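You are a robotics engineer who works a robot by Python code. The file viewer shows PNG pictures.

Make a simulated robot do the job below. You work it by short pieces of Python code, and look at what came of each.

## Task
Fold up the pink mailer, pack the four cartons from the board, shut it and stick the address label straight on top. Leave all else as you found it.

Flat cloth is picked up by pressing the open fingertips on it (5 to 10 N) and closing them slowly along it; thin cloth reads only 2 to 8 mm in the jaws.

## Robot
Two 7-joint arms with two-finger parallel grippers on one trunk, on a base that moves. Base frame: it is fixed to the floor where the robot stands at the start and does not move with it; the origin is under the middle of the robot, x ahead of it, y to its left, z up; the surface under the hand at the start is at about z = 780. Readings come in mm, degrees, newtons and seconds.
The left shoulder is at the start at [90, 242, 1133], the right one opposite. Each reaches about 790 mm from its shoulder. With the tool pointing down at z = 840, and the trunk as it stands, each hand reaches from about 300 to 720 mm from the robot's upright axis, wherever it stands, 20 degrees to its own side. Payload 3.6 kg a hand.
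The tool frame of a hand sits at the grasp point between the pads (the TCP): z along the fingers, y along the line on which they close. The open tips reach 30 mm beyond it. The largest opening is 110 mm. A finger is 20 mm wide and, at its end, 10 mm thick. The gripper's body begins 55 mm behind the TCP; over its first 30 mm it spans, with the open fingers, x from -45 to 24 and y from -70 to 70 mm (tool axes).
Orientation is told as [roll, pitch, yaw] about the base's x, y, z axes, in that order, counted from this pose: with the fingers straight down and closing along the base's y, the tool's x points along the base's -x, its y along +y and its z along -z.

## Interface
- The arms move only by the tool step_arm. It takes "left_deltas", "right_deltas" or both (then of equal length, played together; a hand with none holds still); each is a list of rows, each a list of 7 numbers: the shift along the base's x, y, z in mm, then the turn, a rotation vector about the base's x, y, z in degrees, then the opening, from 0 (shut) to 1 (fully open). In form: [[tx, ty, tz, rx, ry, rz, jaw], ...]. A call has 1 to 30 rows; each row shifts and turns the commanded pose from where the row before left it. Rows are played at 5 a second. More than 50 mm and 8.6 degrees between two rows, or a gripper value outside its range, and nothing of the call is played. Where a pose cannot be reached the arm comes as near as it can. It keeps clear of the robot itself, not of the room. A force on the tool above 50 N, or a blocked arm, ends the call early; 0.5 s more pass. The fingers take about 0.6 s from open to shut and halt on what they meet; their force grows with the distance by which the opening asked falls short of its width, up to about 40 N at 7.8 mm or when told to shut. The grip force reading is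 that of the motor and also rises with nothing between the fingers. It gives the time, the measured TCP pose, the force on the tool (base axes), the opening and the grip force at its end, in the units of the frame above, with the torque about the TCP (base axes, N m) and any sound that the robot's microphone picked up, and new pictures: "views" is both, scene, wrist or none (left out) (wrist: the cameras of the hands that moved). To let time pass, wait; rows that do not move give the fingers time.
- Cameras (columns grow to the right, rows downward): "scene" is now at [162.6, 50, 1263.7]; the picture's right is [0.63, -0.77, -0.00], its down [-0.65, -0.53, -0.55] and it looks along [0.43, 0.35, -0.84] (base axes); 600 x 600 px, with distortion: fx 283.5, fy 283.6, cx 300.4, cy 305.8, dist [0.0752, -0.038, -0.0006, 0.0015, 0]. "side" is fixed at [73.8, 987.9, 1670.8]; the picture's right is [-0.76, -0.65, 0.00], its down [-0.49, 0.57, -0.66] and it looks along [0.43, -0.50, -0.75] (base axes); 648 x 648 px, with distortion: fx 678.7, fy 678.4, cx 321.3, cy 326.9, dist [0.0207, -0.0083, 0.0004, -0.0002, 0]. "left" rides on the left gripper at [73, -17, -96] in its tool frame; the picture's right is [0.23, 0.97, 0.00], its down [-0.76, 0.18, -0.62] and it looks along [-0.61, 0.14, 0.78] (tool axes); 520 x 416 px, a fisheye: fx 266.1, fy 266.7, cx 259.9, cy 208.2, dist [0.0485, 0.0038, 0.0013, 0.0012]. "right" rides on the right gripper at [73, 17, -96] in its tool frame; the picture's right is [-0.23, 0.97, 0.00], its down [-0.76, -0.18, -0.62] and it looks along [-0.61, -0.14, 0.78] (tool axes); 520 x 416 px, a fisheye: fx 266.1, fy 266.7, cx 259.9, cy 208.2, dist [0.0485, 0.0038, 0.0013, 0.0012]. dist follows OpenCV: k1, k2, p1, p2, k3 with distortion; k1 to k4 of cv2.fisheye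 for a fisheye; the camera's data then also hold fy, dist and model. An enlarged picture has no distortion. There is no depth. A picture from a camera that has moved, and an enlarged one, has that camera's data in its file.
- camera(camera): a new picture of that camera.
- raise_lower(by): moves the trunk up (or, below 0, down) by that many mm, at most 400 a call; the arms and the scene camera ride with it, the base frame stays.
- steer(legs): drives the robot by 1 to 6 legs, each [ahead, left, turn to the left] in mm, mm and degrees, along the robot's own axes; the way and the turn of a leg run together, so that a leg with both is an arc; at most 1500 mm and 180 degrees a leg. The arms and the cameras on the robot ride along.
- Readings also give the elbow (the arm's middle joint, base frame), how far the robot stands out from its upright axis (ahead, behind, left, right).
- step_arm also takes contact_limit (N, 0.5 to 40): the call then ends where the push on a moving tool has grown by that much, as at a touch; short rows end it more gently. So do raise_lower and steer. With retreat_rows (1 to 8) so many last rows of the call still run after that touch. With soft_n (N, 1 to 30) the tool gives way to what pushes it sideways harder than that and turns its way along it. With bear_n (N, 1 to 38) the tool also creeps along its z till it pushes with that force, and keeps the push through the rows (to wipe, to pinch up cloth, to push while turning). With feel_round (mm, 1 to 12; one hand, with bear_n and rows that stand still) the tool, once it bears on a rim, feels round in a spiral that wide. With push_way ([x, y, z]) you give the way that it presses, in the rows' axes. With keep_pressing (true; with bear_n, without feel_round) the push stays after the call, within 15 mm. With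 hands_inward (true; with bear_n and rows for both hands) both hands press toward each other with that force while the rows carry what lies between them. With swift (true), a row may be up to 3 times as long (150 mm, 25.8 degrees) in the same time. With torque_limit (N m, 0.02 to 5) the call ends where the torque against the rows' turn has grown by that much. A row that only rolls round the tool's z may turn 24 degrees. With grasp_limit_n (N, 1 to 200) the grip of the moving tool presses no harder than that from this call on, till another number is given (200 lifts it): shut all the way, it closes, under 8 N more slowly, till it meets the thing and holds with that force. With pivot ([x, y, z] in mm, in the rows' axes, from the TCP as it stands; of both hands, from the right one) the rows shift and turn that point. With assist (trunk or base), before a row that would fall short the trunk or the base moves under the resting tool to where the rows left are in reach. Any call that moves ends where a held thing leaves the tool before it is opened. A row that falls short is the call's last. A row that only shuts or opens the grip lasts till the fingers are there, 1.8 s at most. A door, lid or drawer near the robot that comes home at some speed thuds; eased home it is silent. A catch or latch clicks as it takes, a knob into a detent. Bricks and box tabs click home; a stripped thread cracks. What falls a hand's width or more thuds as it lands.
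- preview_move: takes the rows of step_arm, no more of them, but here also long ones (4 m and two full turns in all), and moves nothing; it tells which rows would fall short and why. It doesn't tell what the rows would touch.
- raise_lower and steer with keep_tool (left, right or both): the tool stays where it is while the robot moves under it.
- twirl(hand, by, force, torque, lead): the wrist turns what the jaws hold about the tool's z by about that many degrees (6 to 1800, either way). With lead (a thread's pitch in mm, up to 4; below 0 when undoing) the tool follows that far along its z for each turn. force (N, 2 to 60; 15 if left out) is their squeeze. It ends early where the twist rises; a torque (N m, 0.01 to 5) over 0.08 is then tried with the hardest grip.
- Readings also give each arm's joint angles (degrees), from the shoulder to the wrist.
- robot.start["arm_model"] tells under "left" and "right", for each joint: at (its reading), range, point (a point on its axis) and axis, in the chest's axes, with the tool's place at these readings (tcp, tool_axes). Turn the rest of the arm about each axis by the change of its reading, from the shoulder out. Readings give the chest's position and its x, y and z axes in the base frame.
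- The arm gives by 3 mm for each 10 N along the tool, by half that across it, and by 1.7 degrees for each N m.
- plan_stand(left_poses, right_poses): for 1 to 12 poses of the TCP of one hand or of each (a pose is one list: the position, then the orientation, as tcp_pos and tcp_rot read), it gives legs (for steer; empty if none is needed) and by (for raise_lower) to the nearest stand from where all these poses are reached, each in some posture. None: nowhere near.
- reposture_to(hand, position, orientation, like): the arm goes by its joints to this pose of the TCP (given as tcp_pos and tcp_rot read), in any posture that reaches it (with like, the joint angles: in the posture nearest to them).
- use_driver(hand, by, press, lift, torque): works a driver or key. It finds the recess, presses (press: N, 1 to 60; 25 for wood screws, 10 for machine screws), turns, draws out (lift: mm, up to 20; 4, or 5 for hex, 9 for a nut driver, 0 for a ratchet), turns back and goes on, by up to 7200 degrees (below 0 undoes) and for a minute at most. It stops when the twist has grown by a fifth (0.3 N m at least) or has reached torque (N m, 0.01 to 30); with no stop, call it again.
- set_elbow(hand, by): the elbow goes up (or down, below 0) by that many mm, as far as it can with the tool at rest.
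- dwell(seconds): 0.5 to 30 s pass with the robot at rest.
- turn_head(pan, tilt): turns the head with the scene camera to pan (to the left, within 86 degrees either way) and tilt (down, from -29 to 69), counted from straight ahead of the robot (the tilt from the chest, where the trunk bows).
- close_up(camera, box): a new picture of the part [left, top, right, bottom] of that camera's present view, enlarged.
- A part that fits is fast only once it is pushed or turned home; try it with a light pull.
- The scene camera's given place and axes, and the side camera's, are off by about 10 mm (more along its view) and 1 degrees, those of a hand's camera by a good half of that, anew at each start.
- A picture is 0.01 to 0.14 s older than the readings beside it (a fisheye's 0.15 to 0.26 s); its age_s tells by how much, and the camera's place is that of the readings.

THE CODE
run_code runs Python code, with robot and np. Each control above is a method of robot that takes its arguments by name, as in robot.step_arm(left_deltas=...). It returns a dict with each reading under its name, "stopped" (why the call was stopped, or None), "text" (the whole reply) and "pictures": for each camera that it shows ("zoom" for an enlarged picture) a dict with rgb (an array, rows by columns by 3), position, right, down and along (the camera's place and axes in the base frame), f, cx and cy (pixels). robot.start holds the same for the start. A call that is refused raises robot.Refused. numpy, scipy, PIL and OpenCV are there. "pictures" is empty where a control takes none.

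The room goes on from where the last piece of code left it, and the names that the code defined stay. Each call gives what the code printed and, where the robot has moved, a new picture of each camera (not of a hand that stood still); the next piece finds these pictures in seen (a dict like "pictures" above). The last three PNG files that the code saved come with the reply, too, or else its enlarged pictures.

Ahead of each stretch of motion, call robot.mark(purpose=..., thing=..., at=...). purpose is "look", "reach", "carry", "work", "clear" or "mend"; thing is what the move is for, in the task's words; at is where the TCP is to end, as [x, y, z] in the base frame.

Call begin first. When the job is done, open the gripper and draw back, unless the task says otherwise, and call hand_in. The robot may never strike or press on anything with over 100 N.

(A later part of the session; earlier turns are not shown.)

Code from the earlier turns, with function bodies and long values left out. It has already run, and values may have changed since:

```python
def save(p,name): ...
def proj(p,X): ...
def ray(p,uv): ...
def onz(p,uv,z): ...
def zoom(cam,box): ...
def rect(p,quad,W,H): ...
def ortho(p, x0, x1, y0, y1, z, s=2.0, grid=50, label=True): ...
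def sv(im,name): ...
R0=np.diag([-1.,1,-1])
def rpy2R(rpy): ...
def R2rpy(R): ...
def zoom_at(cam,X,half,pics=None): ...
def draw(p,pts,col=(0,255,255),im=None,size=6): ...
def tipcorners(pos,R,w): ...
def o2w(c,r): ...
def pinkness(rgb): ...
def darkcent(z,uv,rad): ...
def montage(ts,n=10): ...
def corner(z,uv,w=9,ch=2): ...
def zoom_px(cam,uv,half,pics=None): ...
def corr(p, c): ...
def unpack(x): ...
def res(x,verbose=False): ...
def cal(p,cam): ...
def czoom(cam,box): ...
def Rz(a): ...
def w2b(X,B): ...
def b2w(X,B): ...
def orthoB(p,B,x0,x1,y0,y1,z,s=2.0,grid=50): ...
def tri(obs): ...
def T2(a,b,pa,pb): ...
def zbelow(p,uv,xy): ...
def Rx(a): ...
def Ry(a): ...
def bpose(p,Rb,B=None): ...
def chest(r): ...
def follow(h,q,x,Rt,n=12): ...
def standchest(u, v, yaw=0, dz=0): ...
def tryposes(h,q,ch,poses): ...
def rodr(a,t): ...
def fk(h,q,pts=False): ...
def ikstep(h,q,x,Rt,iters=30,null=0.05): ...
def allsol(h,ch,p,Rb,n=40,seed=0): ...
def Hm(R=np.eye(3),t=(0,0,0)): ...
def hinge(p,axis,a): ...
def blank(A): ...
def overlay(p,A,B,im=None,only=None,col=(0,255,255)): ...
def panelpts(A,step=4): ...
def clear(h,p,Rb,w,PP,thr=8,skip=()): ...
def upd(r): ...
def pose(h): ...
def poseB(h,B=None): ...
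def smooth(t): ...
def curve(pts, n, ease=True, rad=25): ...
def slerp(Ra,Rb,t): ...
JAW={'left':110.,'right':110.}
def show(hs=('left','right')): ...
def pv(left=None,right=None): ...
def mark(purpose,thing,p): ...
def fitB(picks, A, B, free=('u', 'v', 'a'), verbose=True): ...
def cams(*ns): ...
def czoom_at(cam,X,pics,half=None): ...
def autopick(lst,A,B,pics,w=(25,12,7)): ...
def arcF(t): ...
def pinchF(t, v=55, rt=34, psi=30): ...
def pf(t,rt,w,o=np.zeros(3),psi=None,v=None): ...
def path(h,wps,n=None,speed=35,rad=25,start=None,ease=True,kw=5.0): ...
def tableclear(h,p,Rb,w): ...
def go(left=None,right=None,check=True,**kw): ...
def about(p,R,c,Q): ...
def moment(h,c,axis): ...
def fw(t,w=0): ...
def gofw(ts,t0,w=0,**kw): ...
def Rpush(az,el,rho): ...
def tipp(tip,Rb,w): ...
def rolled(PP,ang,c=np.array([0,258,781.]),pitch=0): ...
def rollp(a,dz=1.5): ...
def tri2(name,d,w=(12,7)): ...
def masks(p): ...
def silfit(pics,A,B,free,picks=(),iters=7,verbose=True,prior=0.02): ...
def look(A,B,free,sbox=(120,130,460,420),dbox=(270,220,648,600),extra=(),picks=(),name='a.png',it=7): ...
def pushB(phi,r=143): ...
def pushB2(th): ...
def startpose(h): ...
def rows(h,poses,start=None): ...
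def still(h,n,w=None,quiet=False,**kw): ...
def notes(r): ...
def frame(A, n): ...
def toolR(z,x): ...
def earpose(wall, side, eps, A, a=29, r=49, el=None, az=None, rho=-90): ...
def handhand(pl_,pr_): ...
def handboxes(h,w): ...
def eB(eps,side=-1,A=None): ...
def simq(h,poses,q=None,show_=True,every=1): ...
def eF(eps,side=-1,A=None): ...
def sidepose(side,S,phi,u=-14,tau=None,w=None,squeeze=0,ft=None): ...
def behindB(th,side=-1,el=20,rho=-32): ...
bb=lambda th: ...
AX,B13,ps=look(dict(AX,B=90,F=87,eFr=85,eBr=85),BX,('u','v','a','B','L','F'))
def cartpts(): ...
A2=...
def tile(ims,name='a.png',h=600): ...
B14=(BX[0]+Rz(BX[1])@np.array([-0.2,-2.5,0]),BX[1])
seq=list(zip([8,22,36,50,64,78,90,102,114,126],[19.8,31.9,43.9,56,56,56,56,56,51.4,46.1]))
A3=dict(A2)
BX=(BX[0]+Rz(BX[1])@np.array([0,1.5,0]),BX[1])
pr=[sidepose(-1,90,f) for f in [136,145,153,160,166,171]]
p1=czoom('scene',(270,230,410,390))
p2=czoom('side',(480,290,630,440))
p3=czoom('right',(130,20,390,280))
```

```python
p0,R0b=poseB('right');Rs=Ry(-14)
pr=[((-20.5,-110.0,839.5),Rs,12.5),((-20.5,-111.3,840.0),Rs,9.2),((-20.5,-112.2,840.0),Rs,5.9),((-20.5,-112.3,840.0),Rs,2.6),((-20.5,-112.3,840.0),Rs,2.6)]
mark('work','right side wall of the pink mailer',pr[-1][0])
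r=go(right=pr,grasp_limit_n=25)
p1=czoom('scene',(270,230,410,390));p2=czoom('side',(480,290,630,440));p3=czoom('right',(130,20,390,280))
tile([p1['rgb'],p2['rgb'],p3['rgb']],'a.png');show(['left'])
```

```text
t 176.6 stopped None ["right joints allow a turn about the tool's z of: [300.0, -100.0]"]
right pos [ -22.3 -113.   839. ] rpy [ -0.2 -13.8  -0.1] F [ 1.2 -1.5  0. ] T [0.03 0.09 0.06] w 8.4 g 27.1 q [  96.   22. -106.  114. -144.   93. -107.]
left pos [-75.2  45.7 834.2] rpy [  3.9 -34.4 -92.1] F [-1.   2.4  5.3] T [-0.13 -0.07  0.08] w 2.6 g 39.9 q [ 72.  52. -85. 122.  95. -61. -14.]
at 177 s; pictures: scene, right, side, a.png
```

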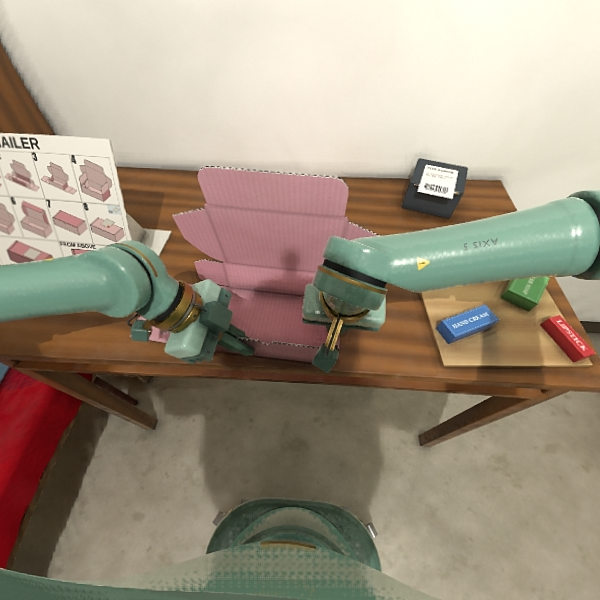

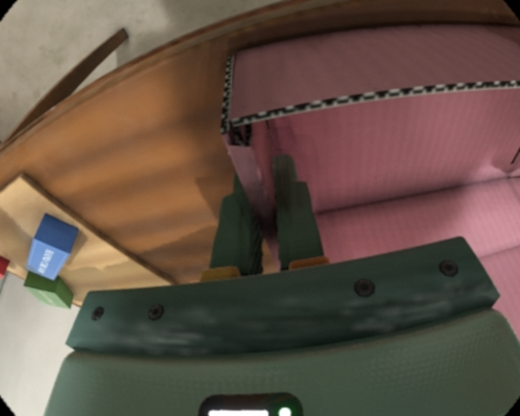

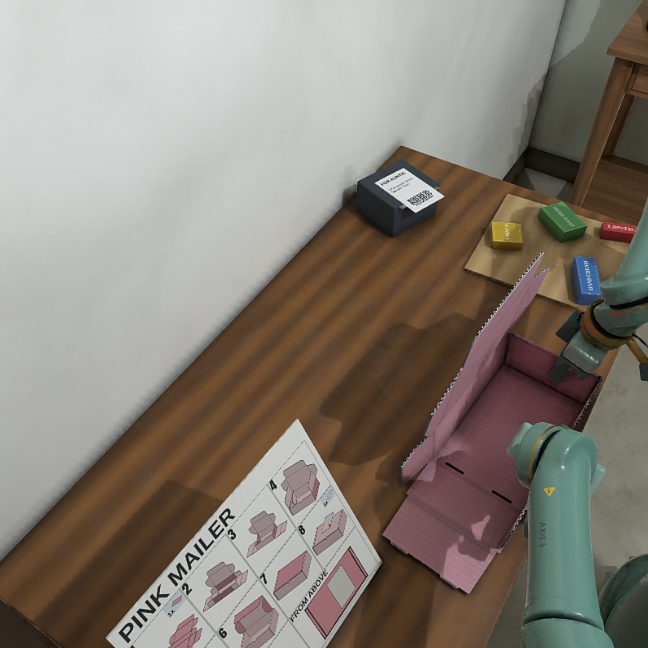

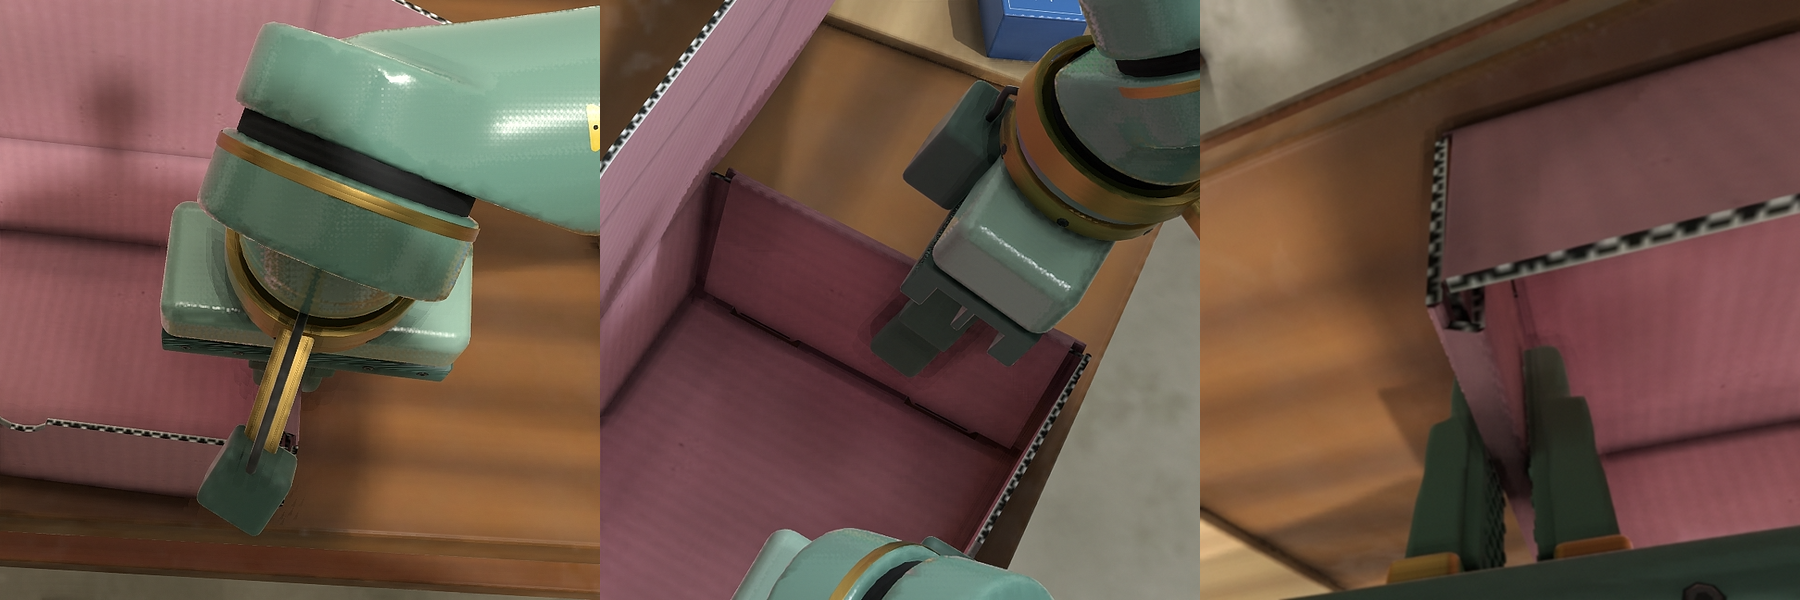

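```python
print(r['text'])
p2=czoom('side',(500,350,560,410));p4=czoom('side',(545,370,605,430));p3=czoom('right',(210,80,310,180));p5=czoom('left',(260,160,400,300))
tile([p2['rgb'],p4['rgb'],p3['rgb']],'a.png');tile([p5['rgb']],'b.png')
```

```text
time_s: 176.6
left_tcp_pos: [148.0, 418.5, 834.2]
left_tcp_rot: [3.9, -34.4, -88.0]
left_ft_force: [-1.2, 2.3, 5.3]
left_wrist_torque: [-0.12, -0.08, 0.08]
left_width: 2.6
left_grasp_force: 39.9
left_joint angles: [71.7, 52.0, -84.6, 121.7, 95.4, -60.8, -14.1]
left_elbow: [-26.6, 763.0, 1032.1]
right_tcp_pos: [212.0, 263.9, 839.0]
right_tcp_rot: [-0.2, -13.8, 4.0]
right_ft_force: [1.3, -1.4, 0.0]
right_wrist_torque: [0.02, 0.09, 0.06]
right_width: 8.4
right_grasp_force: 27.1
right_joint angles: [96.0, 22.5, -106.0, 114.0, -144.0, 93.3, -106.9]
right_elbow: [197.3, -19.0, 1101.1]
right joints allow a turn about the tool's z of: [300.0, -100.0]
trunk travel left (down, up): [-252.0, 512.0]
robot x, y, heading: [-232.0, 260.3, 8.3]
stands out: [474.0, 297.0, 534.0, 399.0]
chest position: [-164.4, 270.4, 1138.4]
chest axes: [[0.9708, 0.1413, -0.1937], [-0.144, 0.9896, -0.0001], [0.1917, 0.028, 0.9811]]
head pan, tilt: [3.0, 56.0]
at 177 s; pictures: a.png, b.png
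```

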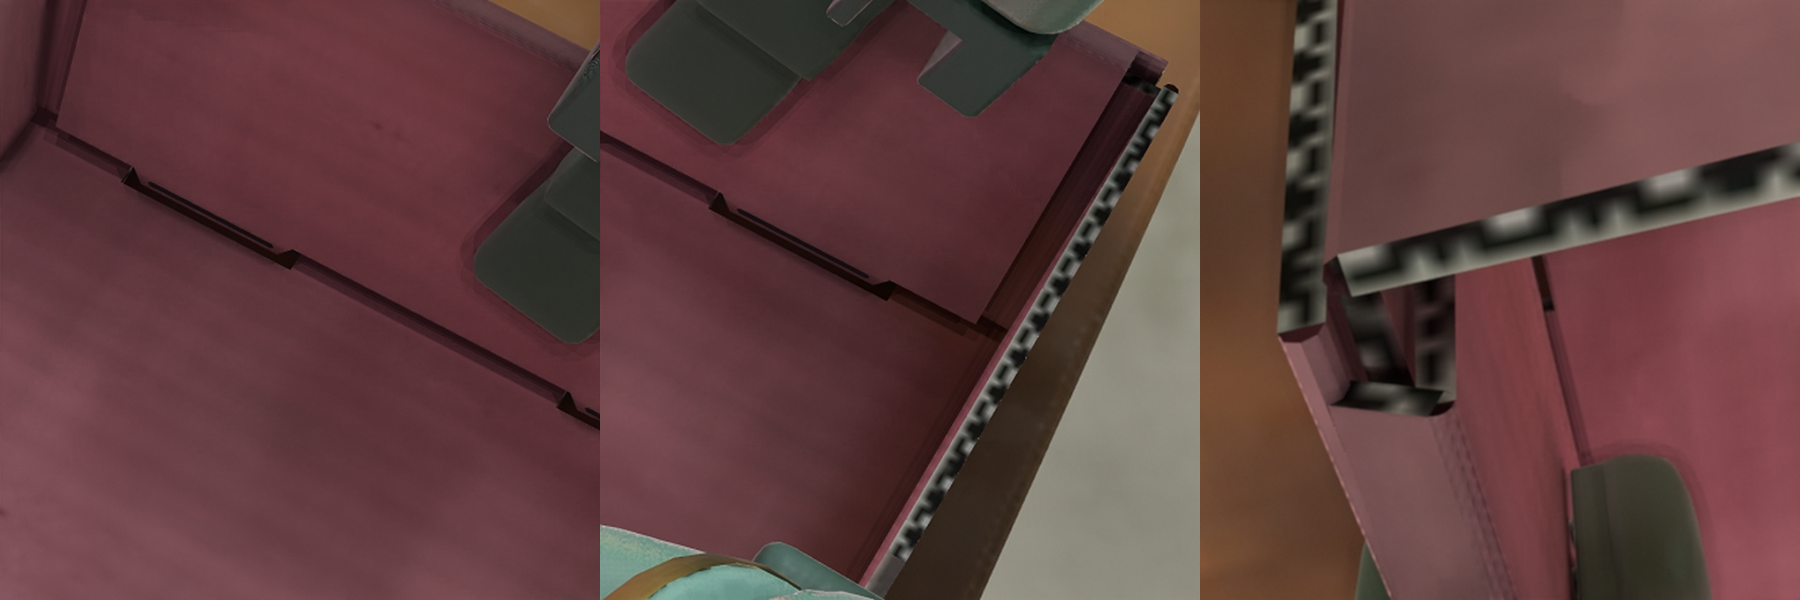

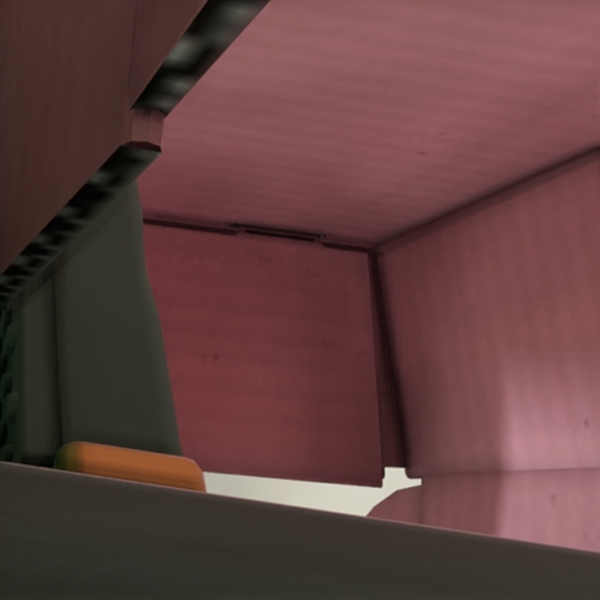

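```python
mark('work','right side wall of the pink mailer',(-21,-112.5,830))
r=upd(robot.step_arm(right_deltas=[[0,0,-2.0,0,0,0,JAW['right']/110]]*6,contact_limit=36));print(r['stopped'],notes(r));show()
p2=czoom('side',(500,350,560,410));p4=czoom('side',(545,370,605,430));p3=czoom('right',(190,60,330,200))
tile([p2['rgb'],p4['rgb'],p3['rgb']],'a.png')
```

```text
None []
left pos [-75.3  45.6 834.2] rpy [  4.  -34.3 -92.3] F [2.2 2.6 3.6] T [-0.15 -0.03  0.06] w 2.6 g 40.1 q [ 72.  52. -85. 121.  95. -61. -14.]
right pos [ -22.3 -113.   838.9] rpy [ -0.2 -13.8  -0.1] F [ 1.7 -5.5 28.4] T [-0.2   0.3   0.01] w 8.4 g 27.0 q [  96.   22. -106.  114. -144.   93. -107.]
at 178 s; pictures: scene, side, a.png
```

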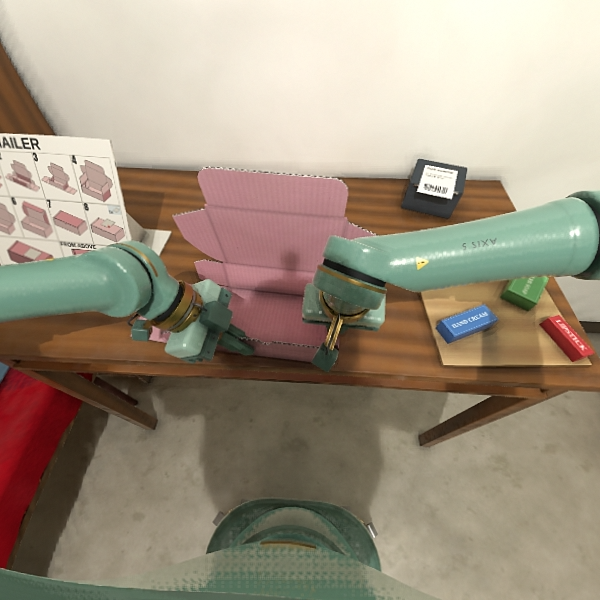

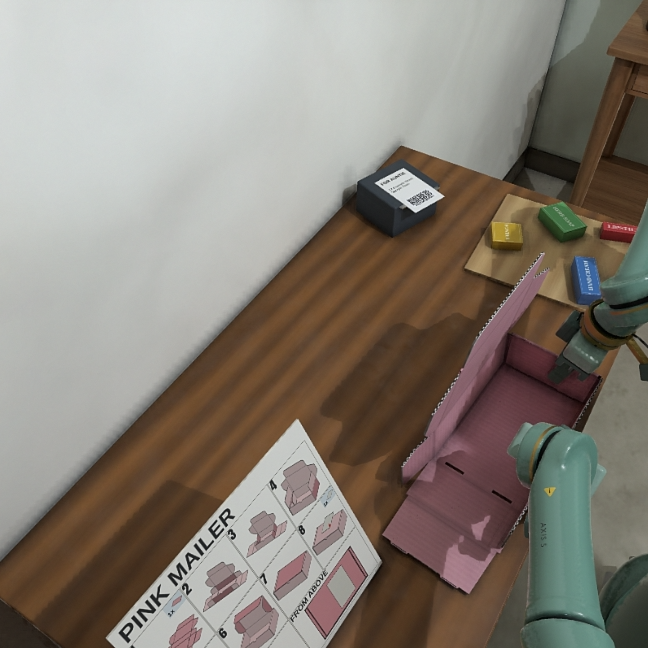

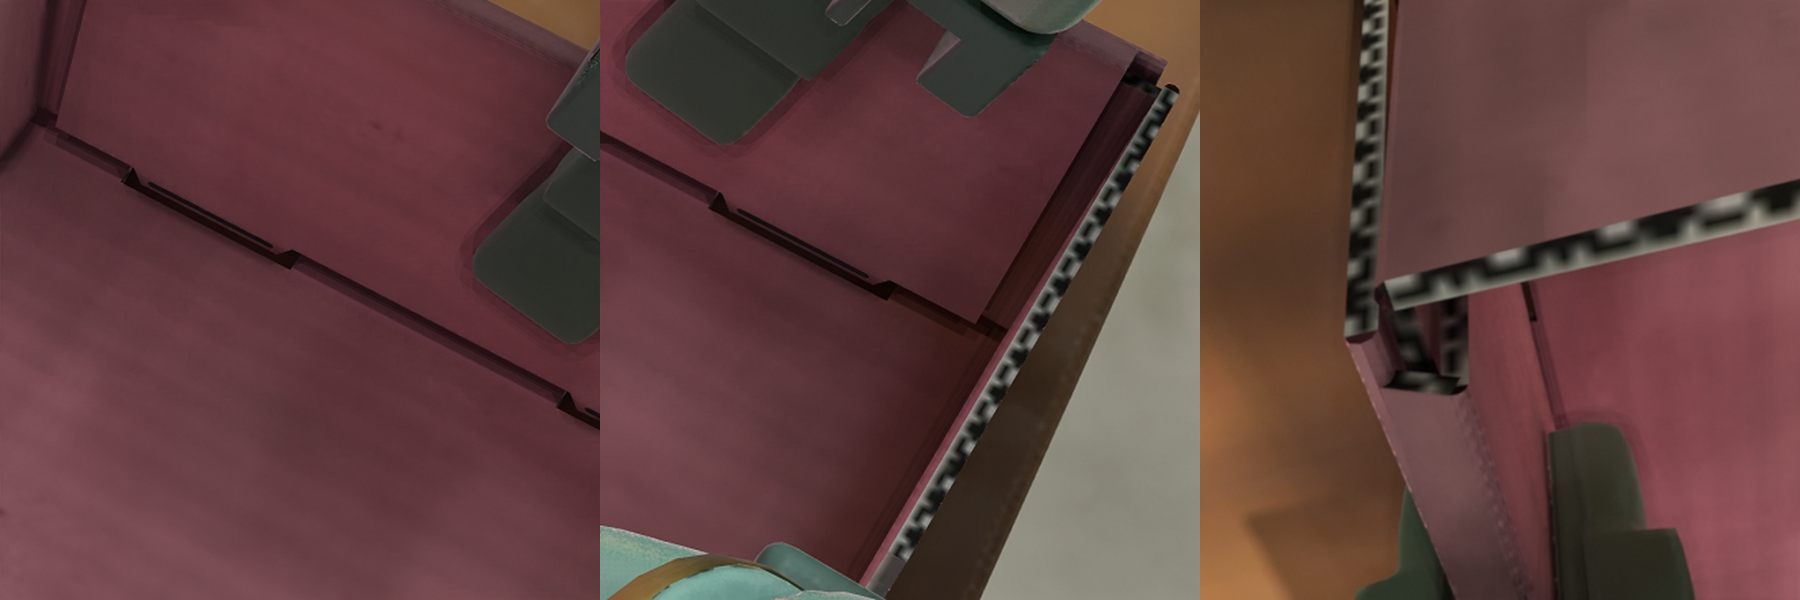

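```python
r=upd(robot.step_arm(right_deltas=[[0,0,-1.0,0,0,0,JAW['right']/110]]*4+[[0,0,0,0,0,0,JAW['right']/110]],grasp_limit_n=15));print(r['stopped'],notes(r));show()
p2=czoom('side',(500,350,560,410));p4=czoom('side',(545,370,605,430));p3=czoom('right',(190,60,330,200))
tile([p2['rgb'],p4['rgb'],p3['rgb']],'a.png')
```

```text
None []
left pos [-75.5  45.7 834.2] rpy [  4.1 -34.3 -92.3] F [1.8 3.  3.4] T [ 0.06 -0.12  0.03] w 2.6 g 40.4 q [ 72.  52. -85. 121.  95. -61. -14.]
right pos [ -22.4 -113.   838.6] rpy [  0.1 -14.3   0. ] F [ 0.8 -8.4 36.8] T [-0.26  0.09  0.01] w 8.4 g 27.7 q [  96.   22. -106.  114. -144.   93. -107.]
at 179 s; pictures: scene, side, a.png
```

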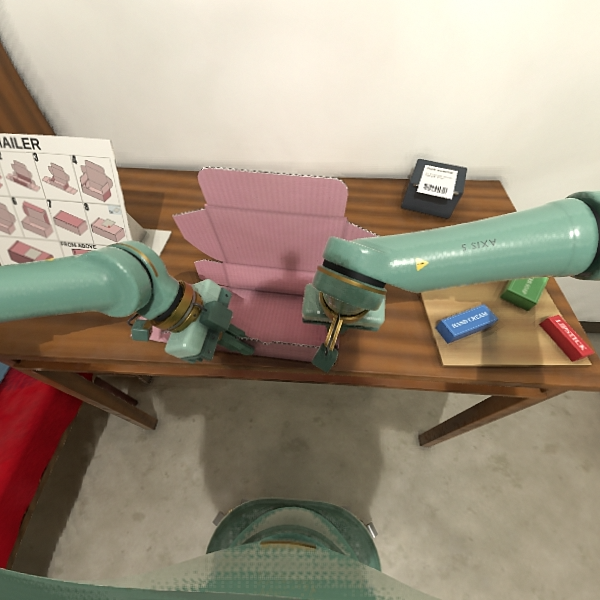

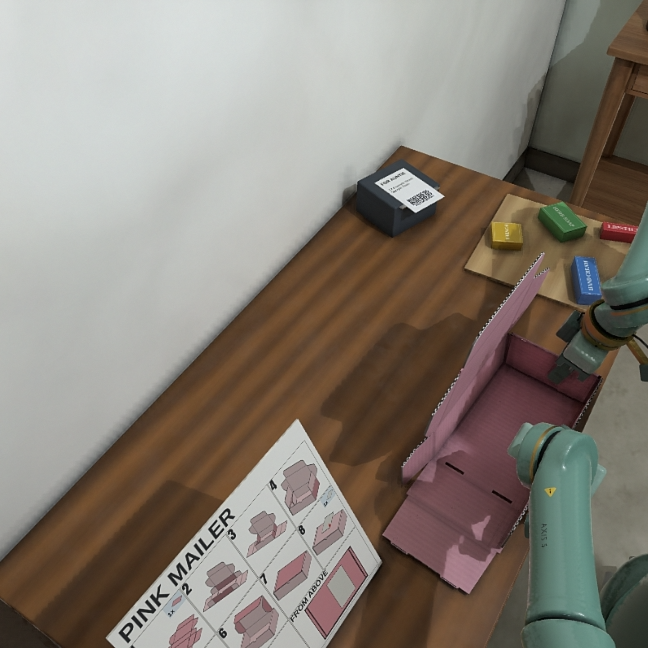

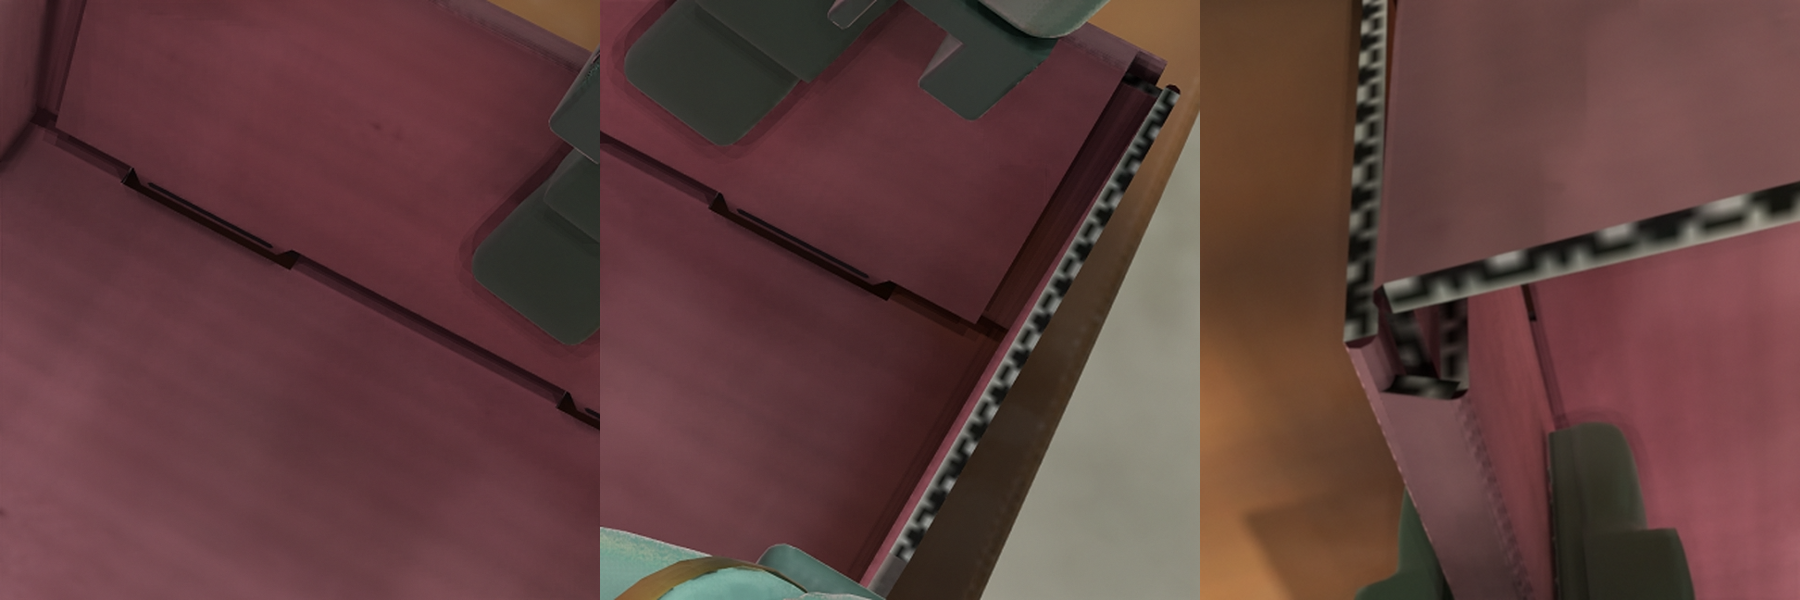

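```python
r=still('right',3,w=5.8)
p2=czoom('side',(500,350,560,410));p4=czoom('side',(545,370,605,430));p3=czoom('right',(190,60,330,200))
tile([p2['rgb'],p4['rgb'],p3['rgb']],'a.png')
```

```text
t 180.6 None []
right pos [ -19.5 -112.7  838.5] rpy [ -0.1 -14.3   0.2] F [-0.3 -1.7  0.2] T [-0.01 -0.01  0.09] w 8.4 g 27.4 q [  96.   22. -106.  114. -144.   93. -107.]
at 181 s; pictures: scene, side, a.png
```

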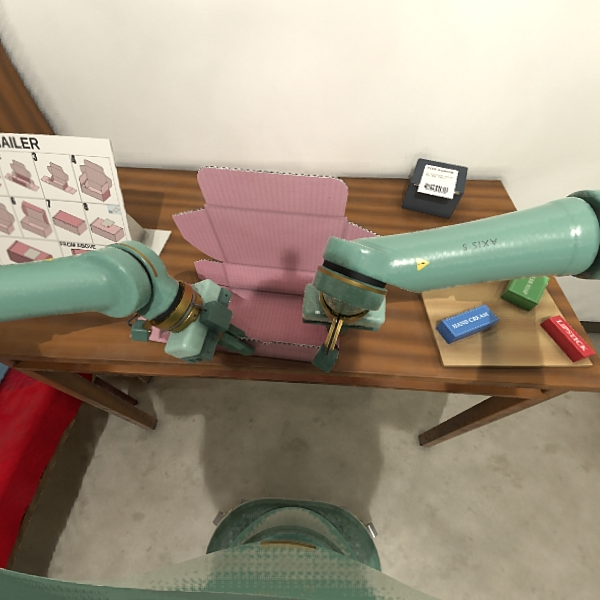

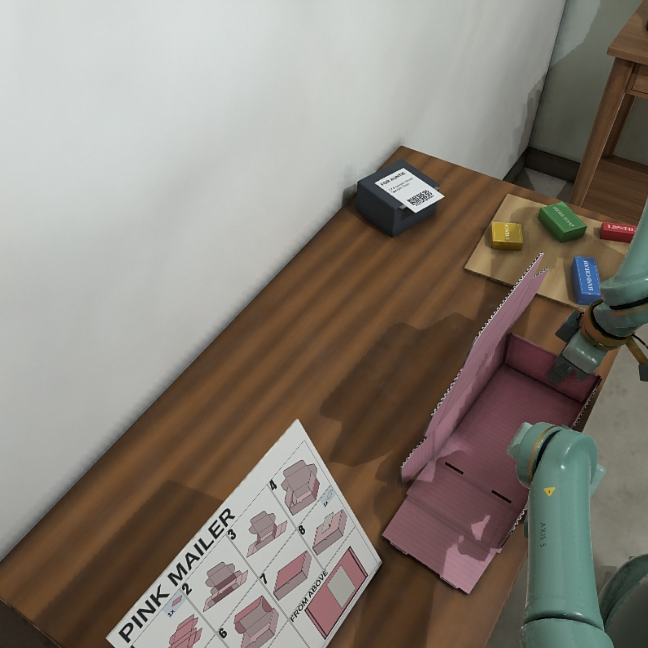

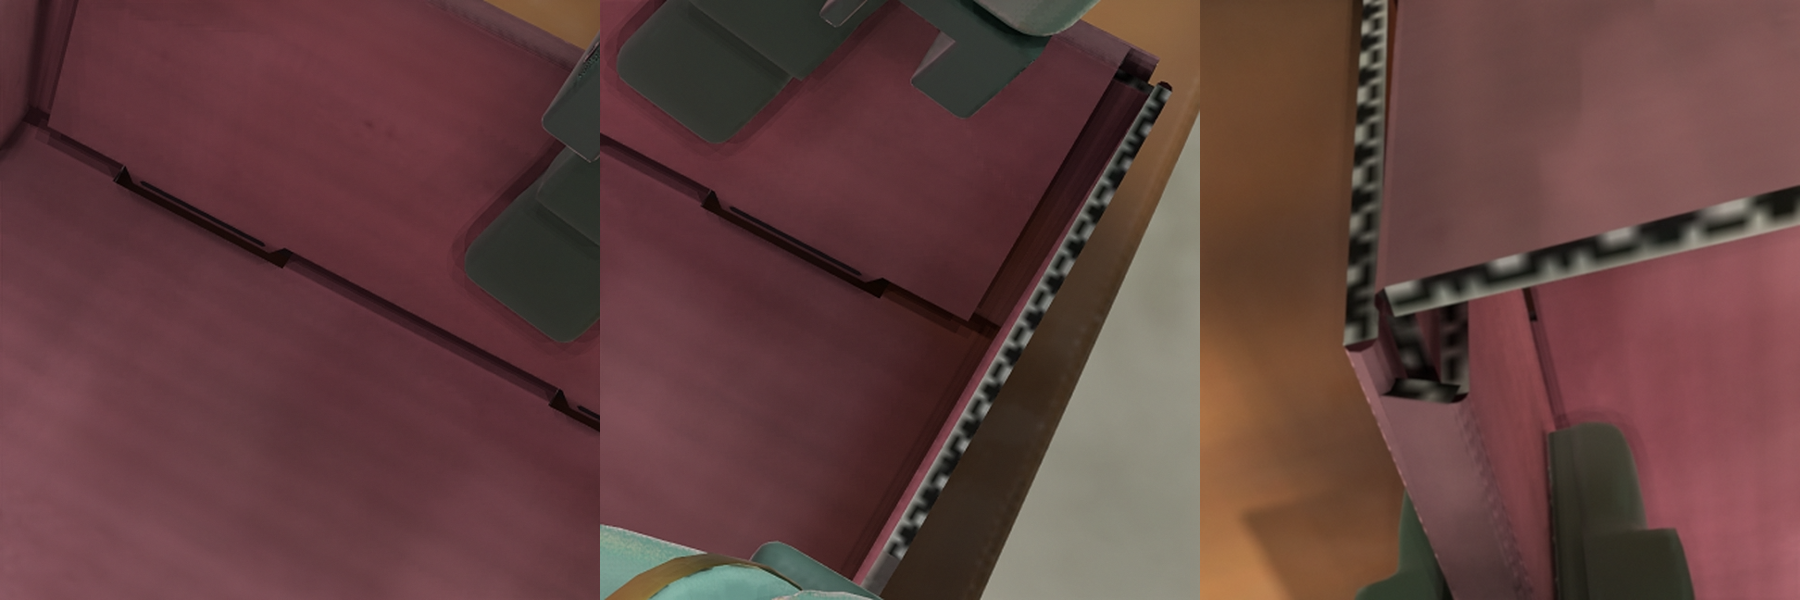

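```python
A_=dict(AX);A_.update(Sr=90,Mr=72,Ir=108,B=84,L=13,eBr=90,eFr=90,dl=2)
A_,B_,ps=look(A_,BX,['u','v','a','B','L'],sbox=(150,120,450,420),dbox=(330,200,648,560))
print(w2b(B_[0],BX),B_[1]-BX[1])
PP=panelpts(A_)
def palm(beta,ue,ze=853.5,v=-112.6,w=12):
    Rb=Ry(-beta);R=Rb@R0
    return (np.array([ue,v,ze])-R@np.array([24,0,-55.]),Rb,w)
for beta in (32,36,40):
  for ue in (-10,-25,-40):
    p=palm(beta,ue);tip=p[0]+30*(p[1]@R0)[:,2]
    print(beta,ue,p[0].round(1),tip.round(1),[c for c in clear('right',*p,PP,thr=8) if c[1] not in('tip+','tip-','fin+','fin-') or c[0] in('base','B','F')],tableclear('right',*p),handhand((*poseB('left'),3),p))
p=palm(36,-25);pp=path('right',[p],n=6);pv(right=pp);simq('right',pp)
print(robot.start['arm_model']['right'])
```

```text
fit {'u': 0.5, 'v': -0.4, 'a': 0.2, 'B': 83.1, 'L': 13.2} sd [0.2 0.1 0.  0.3 0.3] med 0.72 B in B0 [-85.6   7.1   0. ] -4.17
[ 0.48 -0.39  0.  ] 0.19750823967475384
32 -10 [  39.5 -112.6  819.6] [  55.4 -112.6  794.1] [('base', 'tip+', 6.3), ('base', 'tip-', 6.9), ('F', 'cam', -1.7), ('eFr', 'cam', -0.2), ('Sr', 'rail', 1.5), ('Sr', 'cam', -0.7), ('Sr', 'brk-', 3.7), ('Mr', 'rail', 0.7), ('Mr', 'cam', -1.7), ('Mr', 'brk+', 2.6), ('Mr', 'brk-', 3.4), ('Ir', 'rail', 0.5), ('Ir', 'cam', -2.0), ('Ir', 'brk+', 3.1)] (np.float64(8.6), 'tip+') (98.2, 'tip+', 'rail')
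32 -25 [  24.5 -112.6  819.6] [  40.4 -112.6  794.1] [('base', 'tip+', 6.1), ('base', 'tip-', 6.9), ('F', 'cam', 6.3), ('eFr', 'cam', 7.7), ('Sr', 'rail', 1.5), ('Sr', 'cam', 5.1), ('Sr', 'brk-', 3.7), ('Mr', 'rail', 0.5), ('Mr', 'cam', 6.2), ('Mr', 'brk+', 2.6), ('Mr', 'brk-', 3.4), ('Ir', 'rail', 0.2), ('Ir', 'cam', 5.9), ('Ir', 'brk+', 3.1)] (np.float64(8.6), 'tip+') (91.1, 'tip+', 'rail')
32 -40 [   9.5 -112.6  819.6] [  25.4 -112.6  794.1] [('base', 'tip+', 6.0), ('base', 'tip-', 6.9), ('eFr', 'rail', 6.0), ('eFr', 'brk+', 6.5), ('Sr', 'rail', 1.5), ('Sr', 'brk-', 3.7), ('Mr', 'rail', 0.7), ('Mr', 'brk+', 2.6), ('Mr', 'brk-', 3.4), ('Ir', 'rail', 0.4), ('Ir', 'brk+', 3.1)] (np.float64(8.6), 'tip+') (86.1, 'tip+', 'rail')
36 -10 [  41.7 -112.6  823.1] [  59.4 -112.6  798.8] [('F', 'cam', -5.4), ('B', 'tip+', 6.7), ('eFr', 'cam', -4.0), ('Sr', 'rail', 1.5), ('Sr', 'cam', -0.7), ('Sr', 'brk-', 3.7), ('Mr', 'rail', 0.7), ('Mr', 'cam', -5.1), ('Mr', 'brk+', 2.6), ('Mr', 'brk-', 3.4), ('Ir', 'rail', 0.5), ('Ir', 'cam', -5.4), ('Ir', 'brk+', 3.1)] (np.float64(12.8), 'tip+') (97.7, 'tip-', 'cam')
36 -25 [  26.7 -112.6  823.1] [  44.4 -112.6  798.8] [('F', 'cam', 3.4), ('eFr', 'cam', 4.7), ('Sr', 'rail', 1.5), ('Sr', 'cam', 2.3), ('Sr', 'brk-', 3.7), ('Mr', 'rail', 0.5), ('Mr', 'cam', 3.7), ('Mr', 'brk+', 2.6), ('Mr', 'brk-', 3.4), ('Ir', 'rail', 0.2), ('Ir', 'cam', 3.4), ('Ir', 'brk+', 3.1)] (np.float64(12.8), 'tip+') (91.1, 'tip+', 'rail')
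36 -40 [  11.7 -112.6  823.1] [  29.4 -112.6  798.8] [('eFr', 'rail', 6.0), ('eFr', 'brk+', 7.2), ('Sr', 'rail', 1.5), ('Sr', 'brk-', 3.7), ('Mr', 'rail', 0.6), ('Mr', 'brk+', 2.6), ('Mr', 'brk-', 3.4), ('Ir', 'rail', 0.4), ('Ir', 'brk+', 3.1)] (np.float64(12.8), 'tip+') (86.1, 'tip+', 'rail')
40 -10 [  43.7 -112.6  826.8] [  63.  -112.6  803.8] [('F', 'cam', -9.0), ('B', 'tip+', 4.0), ('B', 'tip-', 7.3), ('eFr', 'cam', -4.0), ('Sr', 'rail', 1.5), ('Sr', 'cam', -0.7), ('Sr', 'brk-', 3.7), ('Mr', 'rail', 0.7), ('Mr', 'cam', -6.4), ('Mr', 'brk+', 2.6), ('Mr', 'brk-', 3.5), ('Ir', 'rail', 0.4), ('Ir', 'cam', -5.9), ('Ir', 'brk+', 3.1)] (np.float64(17.2), 'tip+') (96.8, 'tip-', 'cam')
40 -25 [  28.7 -112.6  826.8] [  48.  -112.6  803.8] [('F', 'cam', 0.6), ('eFr', 'cam', 1.9), ('Sr', 'rail', 1.5), ('Sr', 'cam', -0.4), ('Sr', 'brk-', 3.7), ('Mr', 'rail', 0.5), ('Mr', 'cam', 1.4), ('Mr', 'brk+', 2.6), ('Mr', 'brk-', 3.5), ('Ir', 'rail', 0.2), ('Ir', 'cam', 1.2), ('Ir', 'brk+', 3.1)] (np.float64(17.2), 'tip+') (91.1, 'tip+', 'rail')
40 -40 [  13.7 -112.6  826.8] [  33.  -112.6  803.8] [('eFr', 'rail', 6.0), ('eFr', 'brk+', 8.0), ('Sr', 'rail', 1.5), ('Sr', 'brk-', 3.7), ('Mr', 'rail', 0.6), ('Mr', 'brk+', 2.6), ('Mr', 'brk-', 3.5), ('Ir', 'rail', 0.4), ('Ir', 'brk+', 3.1)] (np.float64(17.2), 'tip+') (86.1, 'tip+', 'rail')
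preview 6 every row is in reach
0 [  97.   22. -109.  114. -146.   91. -104.] 0.0 0.0
1 [  99.   21. -111.  114. -149.   90. -101.] 0.0 0.0
2 [ 100.   20. -115.  114. -154.   89.  -97.] 0.0 0.0
3 [ 101.   18. -118.  114. -158.   88.  -92.] 0.0 0.0
4 [ 102.   17. -121.  114. -162.   87.  -88.] 0.0 0.0
5 [ 104.   15. -124.  113. -164.   86.  -84.] 0.0 0.0
{'at': [112.96, 9.74, -90.4, 85.15, -115.83, 113.12, -141.53], 'range': [[-66.0, 170.0], [-23.0, 147.0], [-147.0, 147.0], [2.0, 144.0], [-164.0, 164.0], [-164.0, 164.0], [-172.0, 172.0]], 'point': [[19.3, -173.9, 0.1], [19.3, -241.9, 0.1], [104.2, -257.8, 36.2], [307.0, -266.0, 122.0], [354.6, -184.2, 141.5], [400.6, 5.3, 159.6], [411.4, 5.3, 105.6]], 'axis': [[0.0, -1.0, -0.0002], [0.3906, 0.0002, -0.9206], [0.9073, -0.1693, 0.3849], [-0.3895, 0.0066, 0.921], [0.2347, 0.9677, 0.0923], [-0.4299, 0.678, -0.5963], [0.1966, 0.0001, -0.9805]], 'slides': [False, False, False, False, False, False, False], 'tcp': [437.9, 5.4, -26.7], 'tool_axes': [[-0.9805, -0.0001, -0.1966], [-0.0001, 1.0, 0.0], [0.1966, 0.0001, -0.9805]]}
at 181 s; pictures: scene, side, a.png
```

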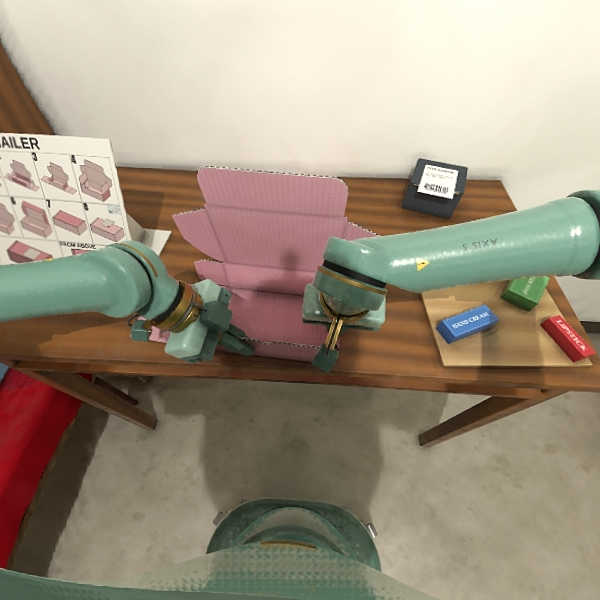

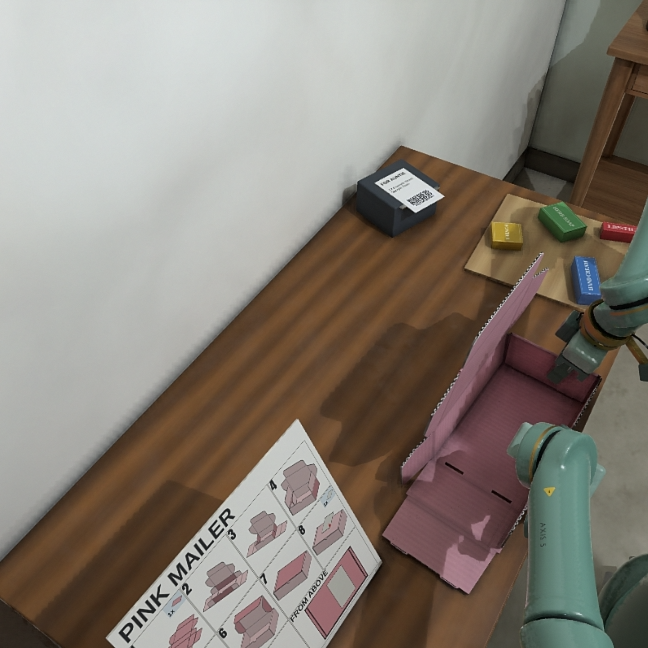

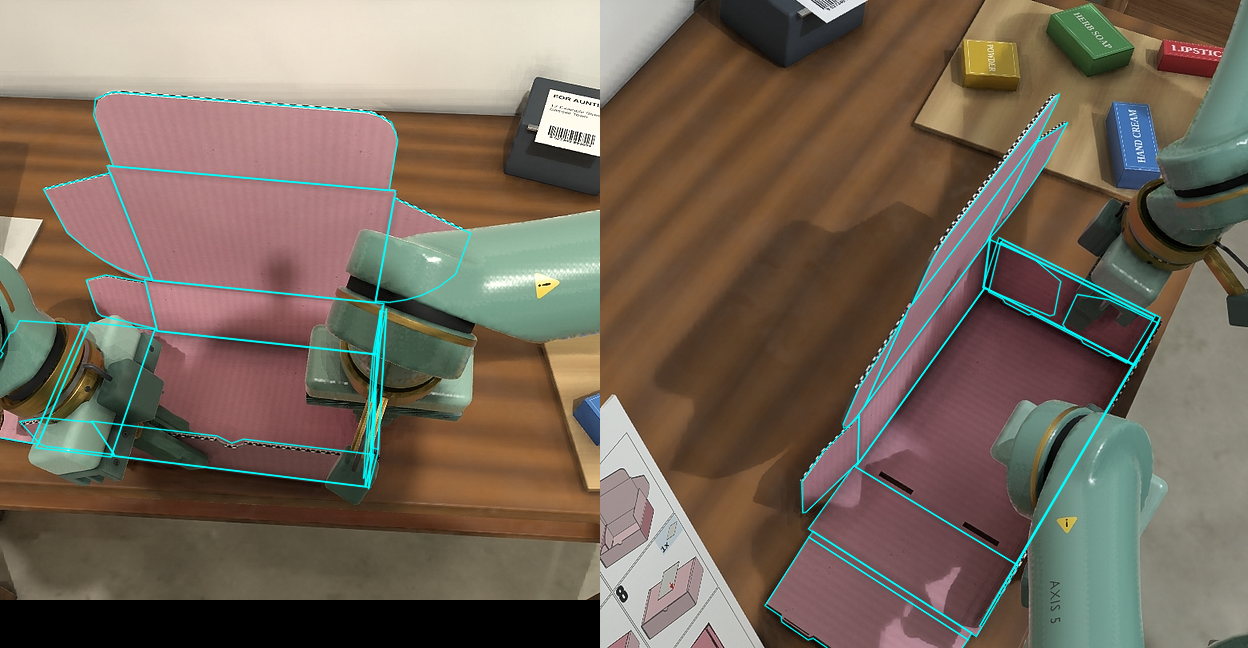

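```python
p=palm(33,-32,ze=857,v=-112.6,w=12)
p0,Rb0=poseB('right')
pp=[(p0,Rb0,12)]+path('right',[p],n=5,start=(p0,Rb0,12))
mark('work','right side wall of the pink mailer',p[0])
r=go(right=pp,grasp_limit_n=7)
p2=czoom('side',(500,350,560,410));p4=czoom('side',(520,330,630,440));p3=czoom('right',(150,20,370,240))
tile([p2['rgb'],p4['rgb'],p3['rgb']],'a.png')
```

```text
t 182.1 stopped None ["right joints allow a turn about the tool's z of: [260.0, -120.0]"]
right pos [   9.7 -111.5  818.2] rpy [  0.5 -31.8  -0.2] F [-11.6  -0.6  21.6] T [0.07 0.59 0.05] w 12.5 g 0.4 q [ 100.   17. -120.  114. -162.   88.  -89.]
at 182 s; pictures: scene, right, side, a.png
```

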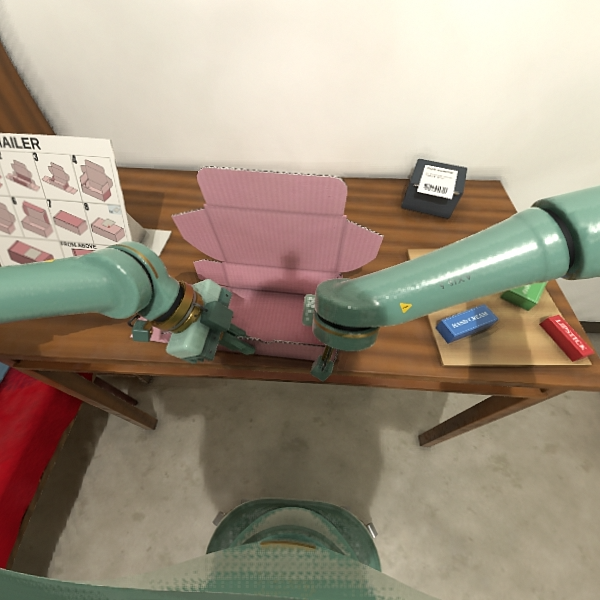

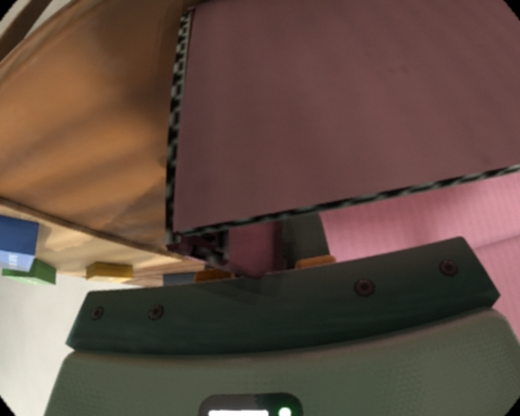

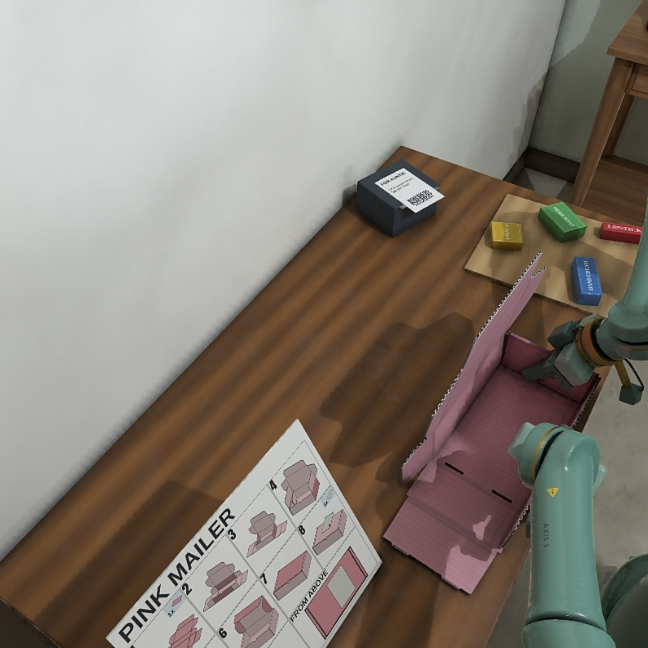

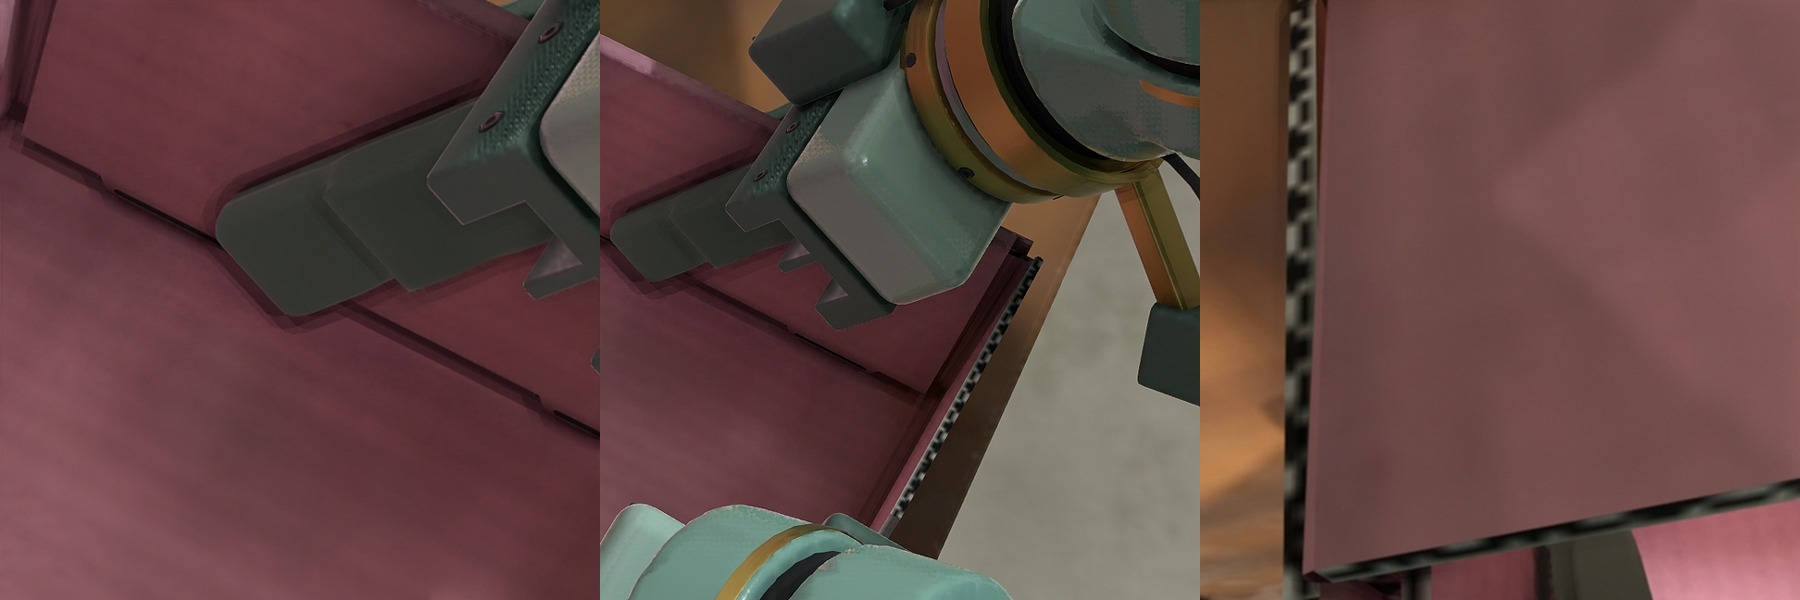

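```python
r=still('right',2,w=0,grasp_limit_n=16)
print(r['text'][-400:])
p2=czoom('side',(500,350,560,410));p4=czoom('side',(520,330,630,440));p5=czoom('left',(260,160,400,300))
tile([p2['rgb'],p4['rgb'],p5['rgb']],'a.png');show(['left'])
```

```text
t 182.9 None []
right pos [  10.6 -112.5  817. ] rpy [  0.4 -31.6   0. ] F [-12.8  -2.3  21. ] T [0.07 0.83 0.  ] w 9.9 g 17.2 q [ 100.   17. -120.  114. -162.   88.  -90.]
, 88.1, -89.6]
right_elbow: [201.7, 6.5, 1114.3]
right joints allow a turn about the tool's z of: [260.0, -120.0]
trunk travel left (down, up): [-253.0, 511.0]
robot x, y, heading: [-231.9, 260.3, 8.3]
stands out: [500.0, 297.0, 534.0, 376.0]
chest position: [-166.0, 269.7, 1140.3]
chest axes: [[0.9711, 0.1411, -0.1923], [-0.1438, 0.9896, 0.0], [0.1903, 0.0276, 0.9813]]
head pan, tilt: [3.0, 56.0]
left pos [-74.5  44.  834.3] rpy [  4.7 -34.5 -91.8] F [ 4.1 -1.8  1.7] T [-0.23 -0.33  0.51] w 2.6 g 40.2 q [ 71.  52. -85. 122.  94. -60. -13.]
at 183 s; pictures: scene, side, a.png
```

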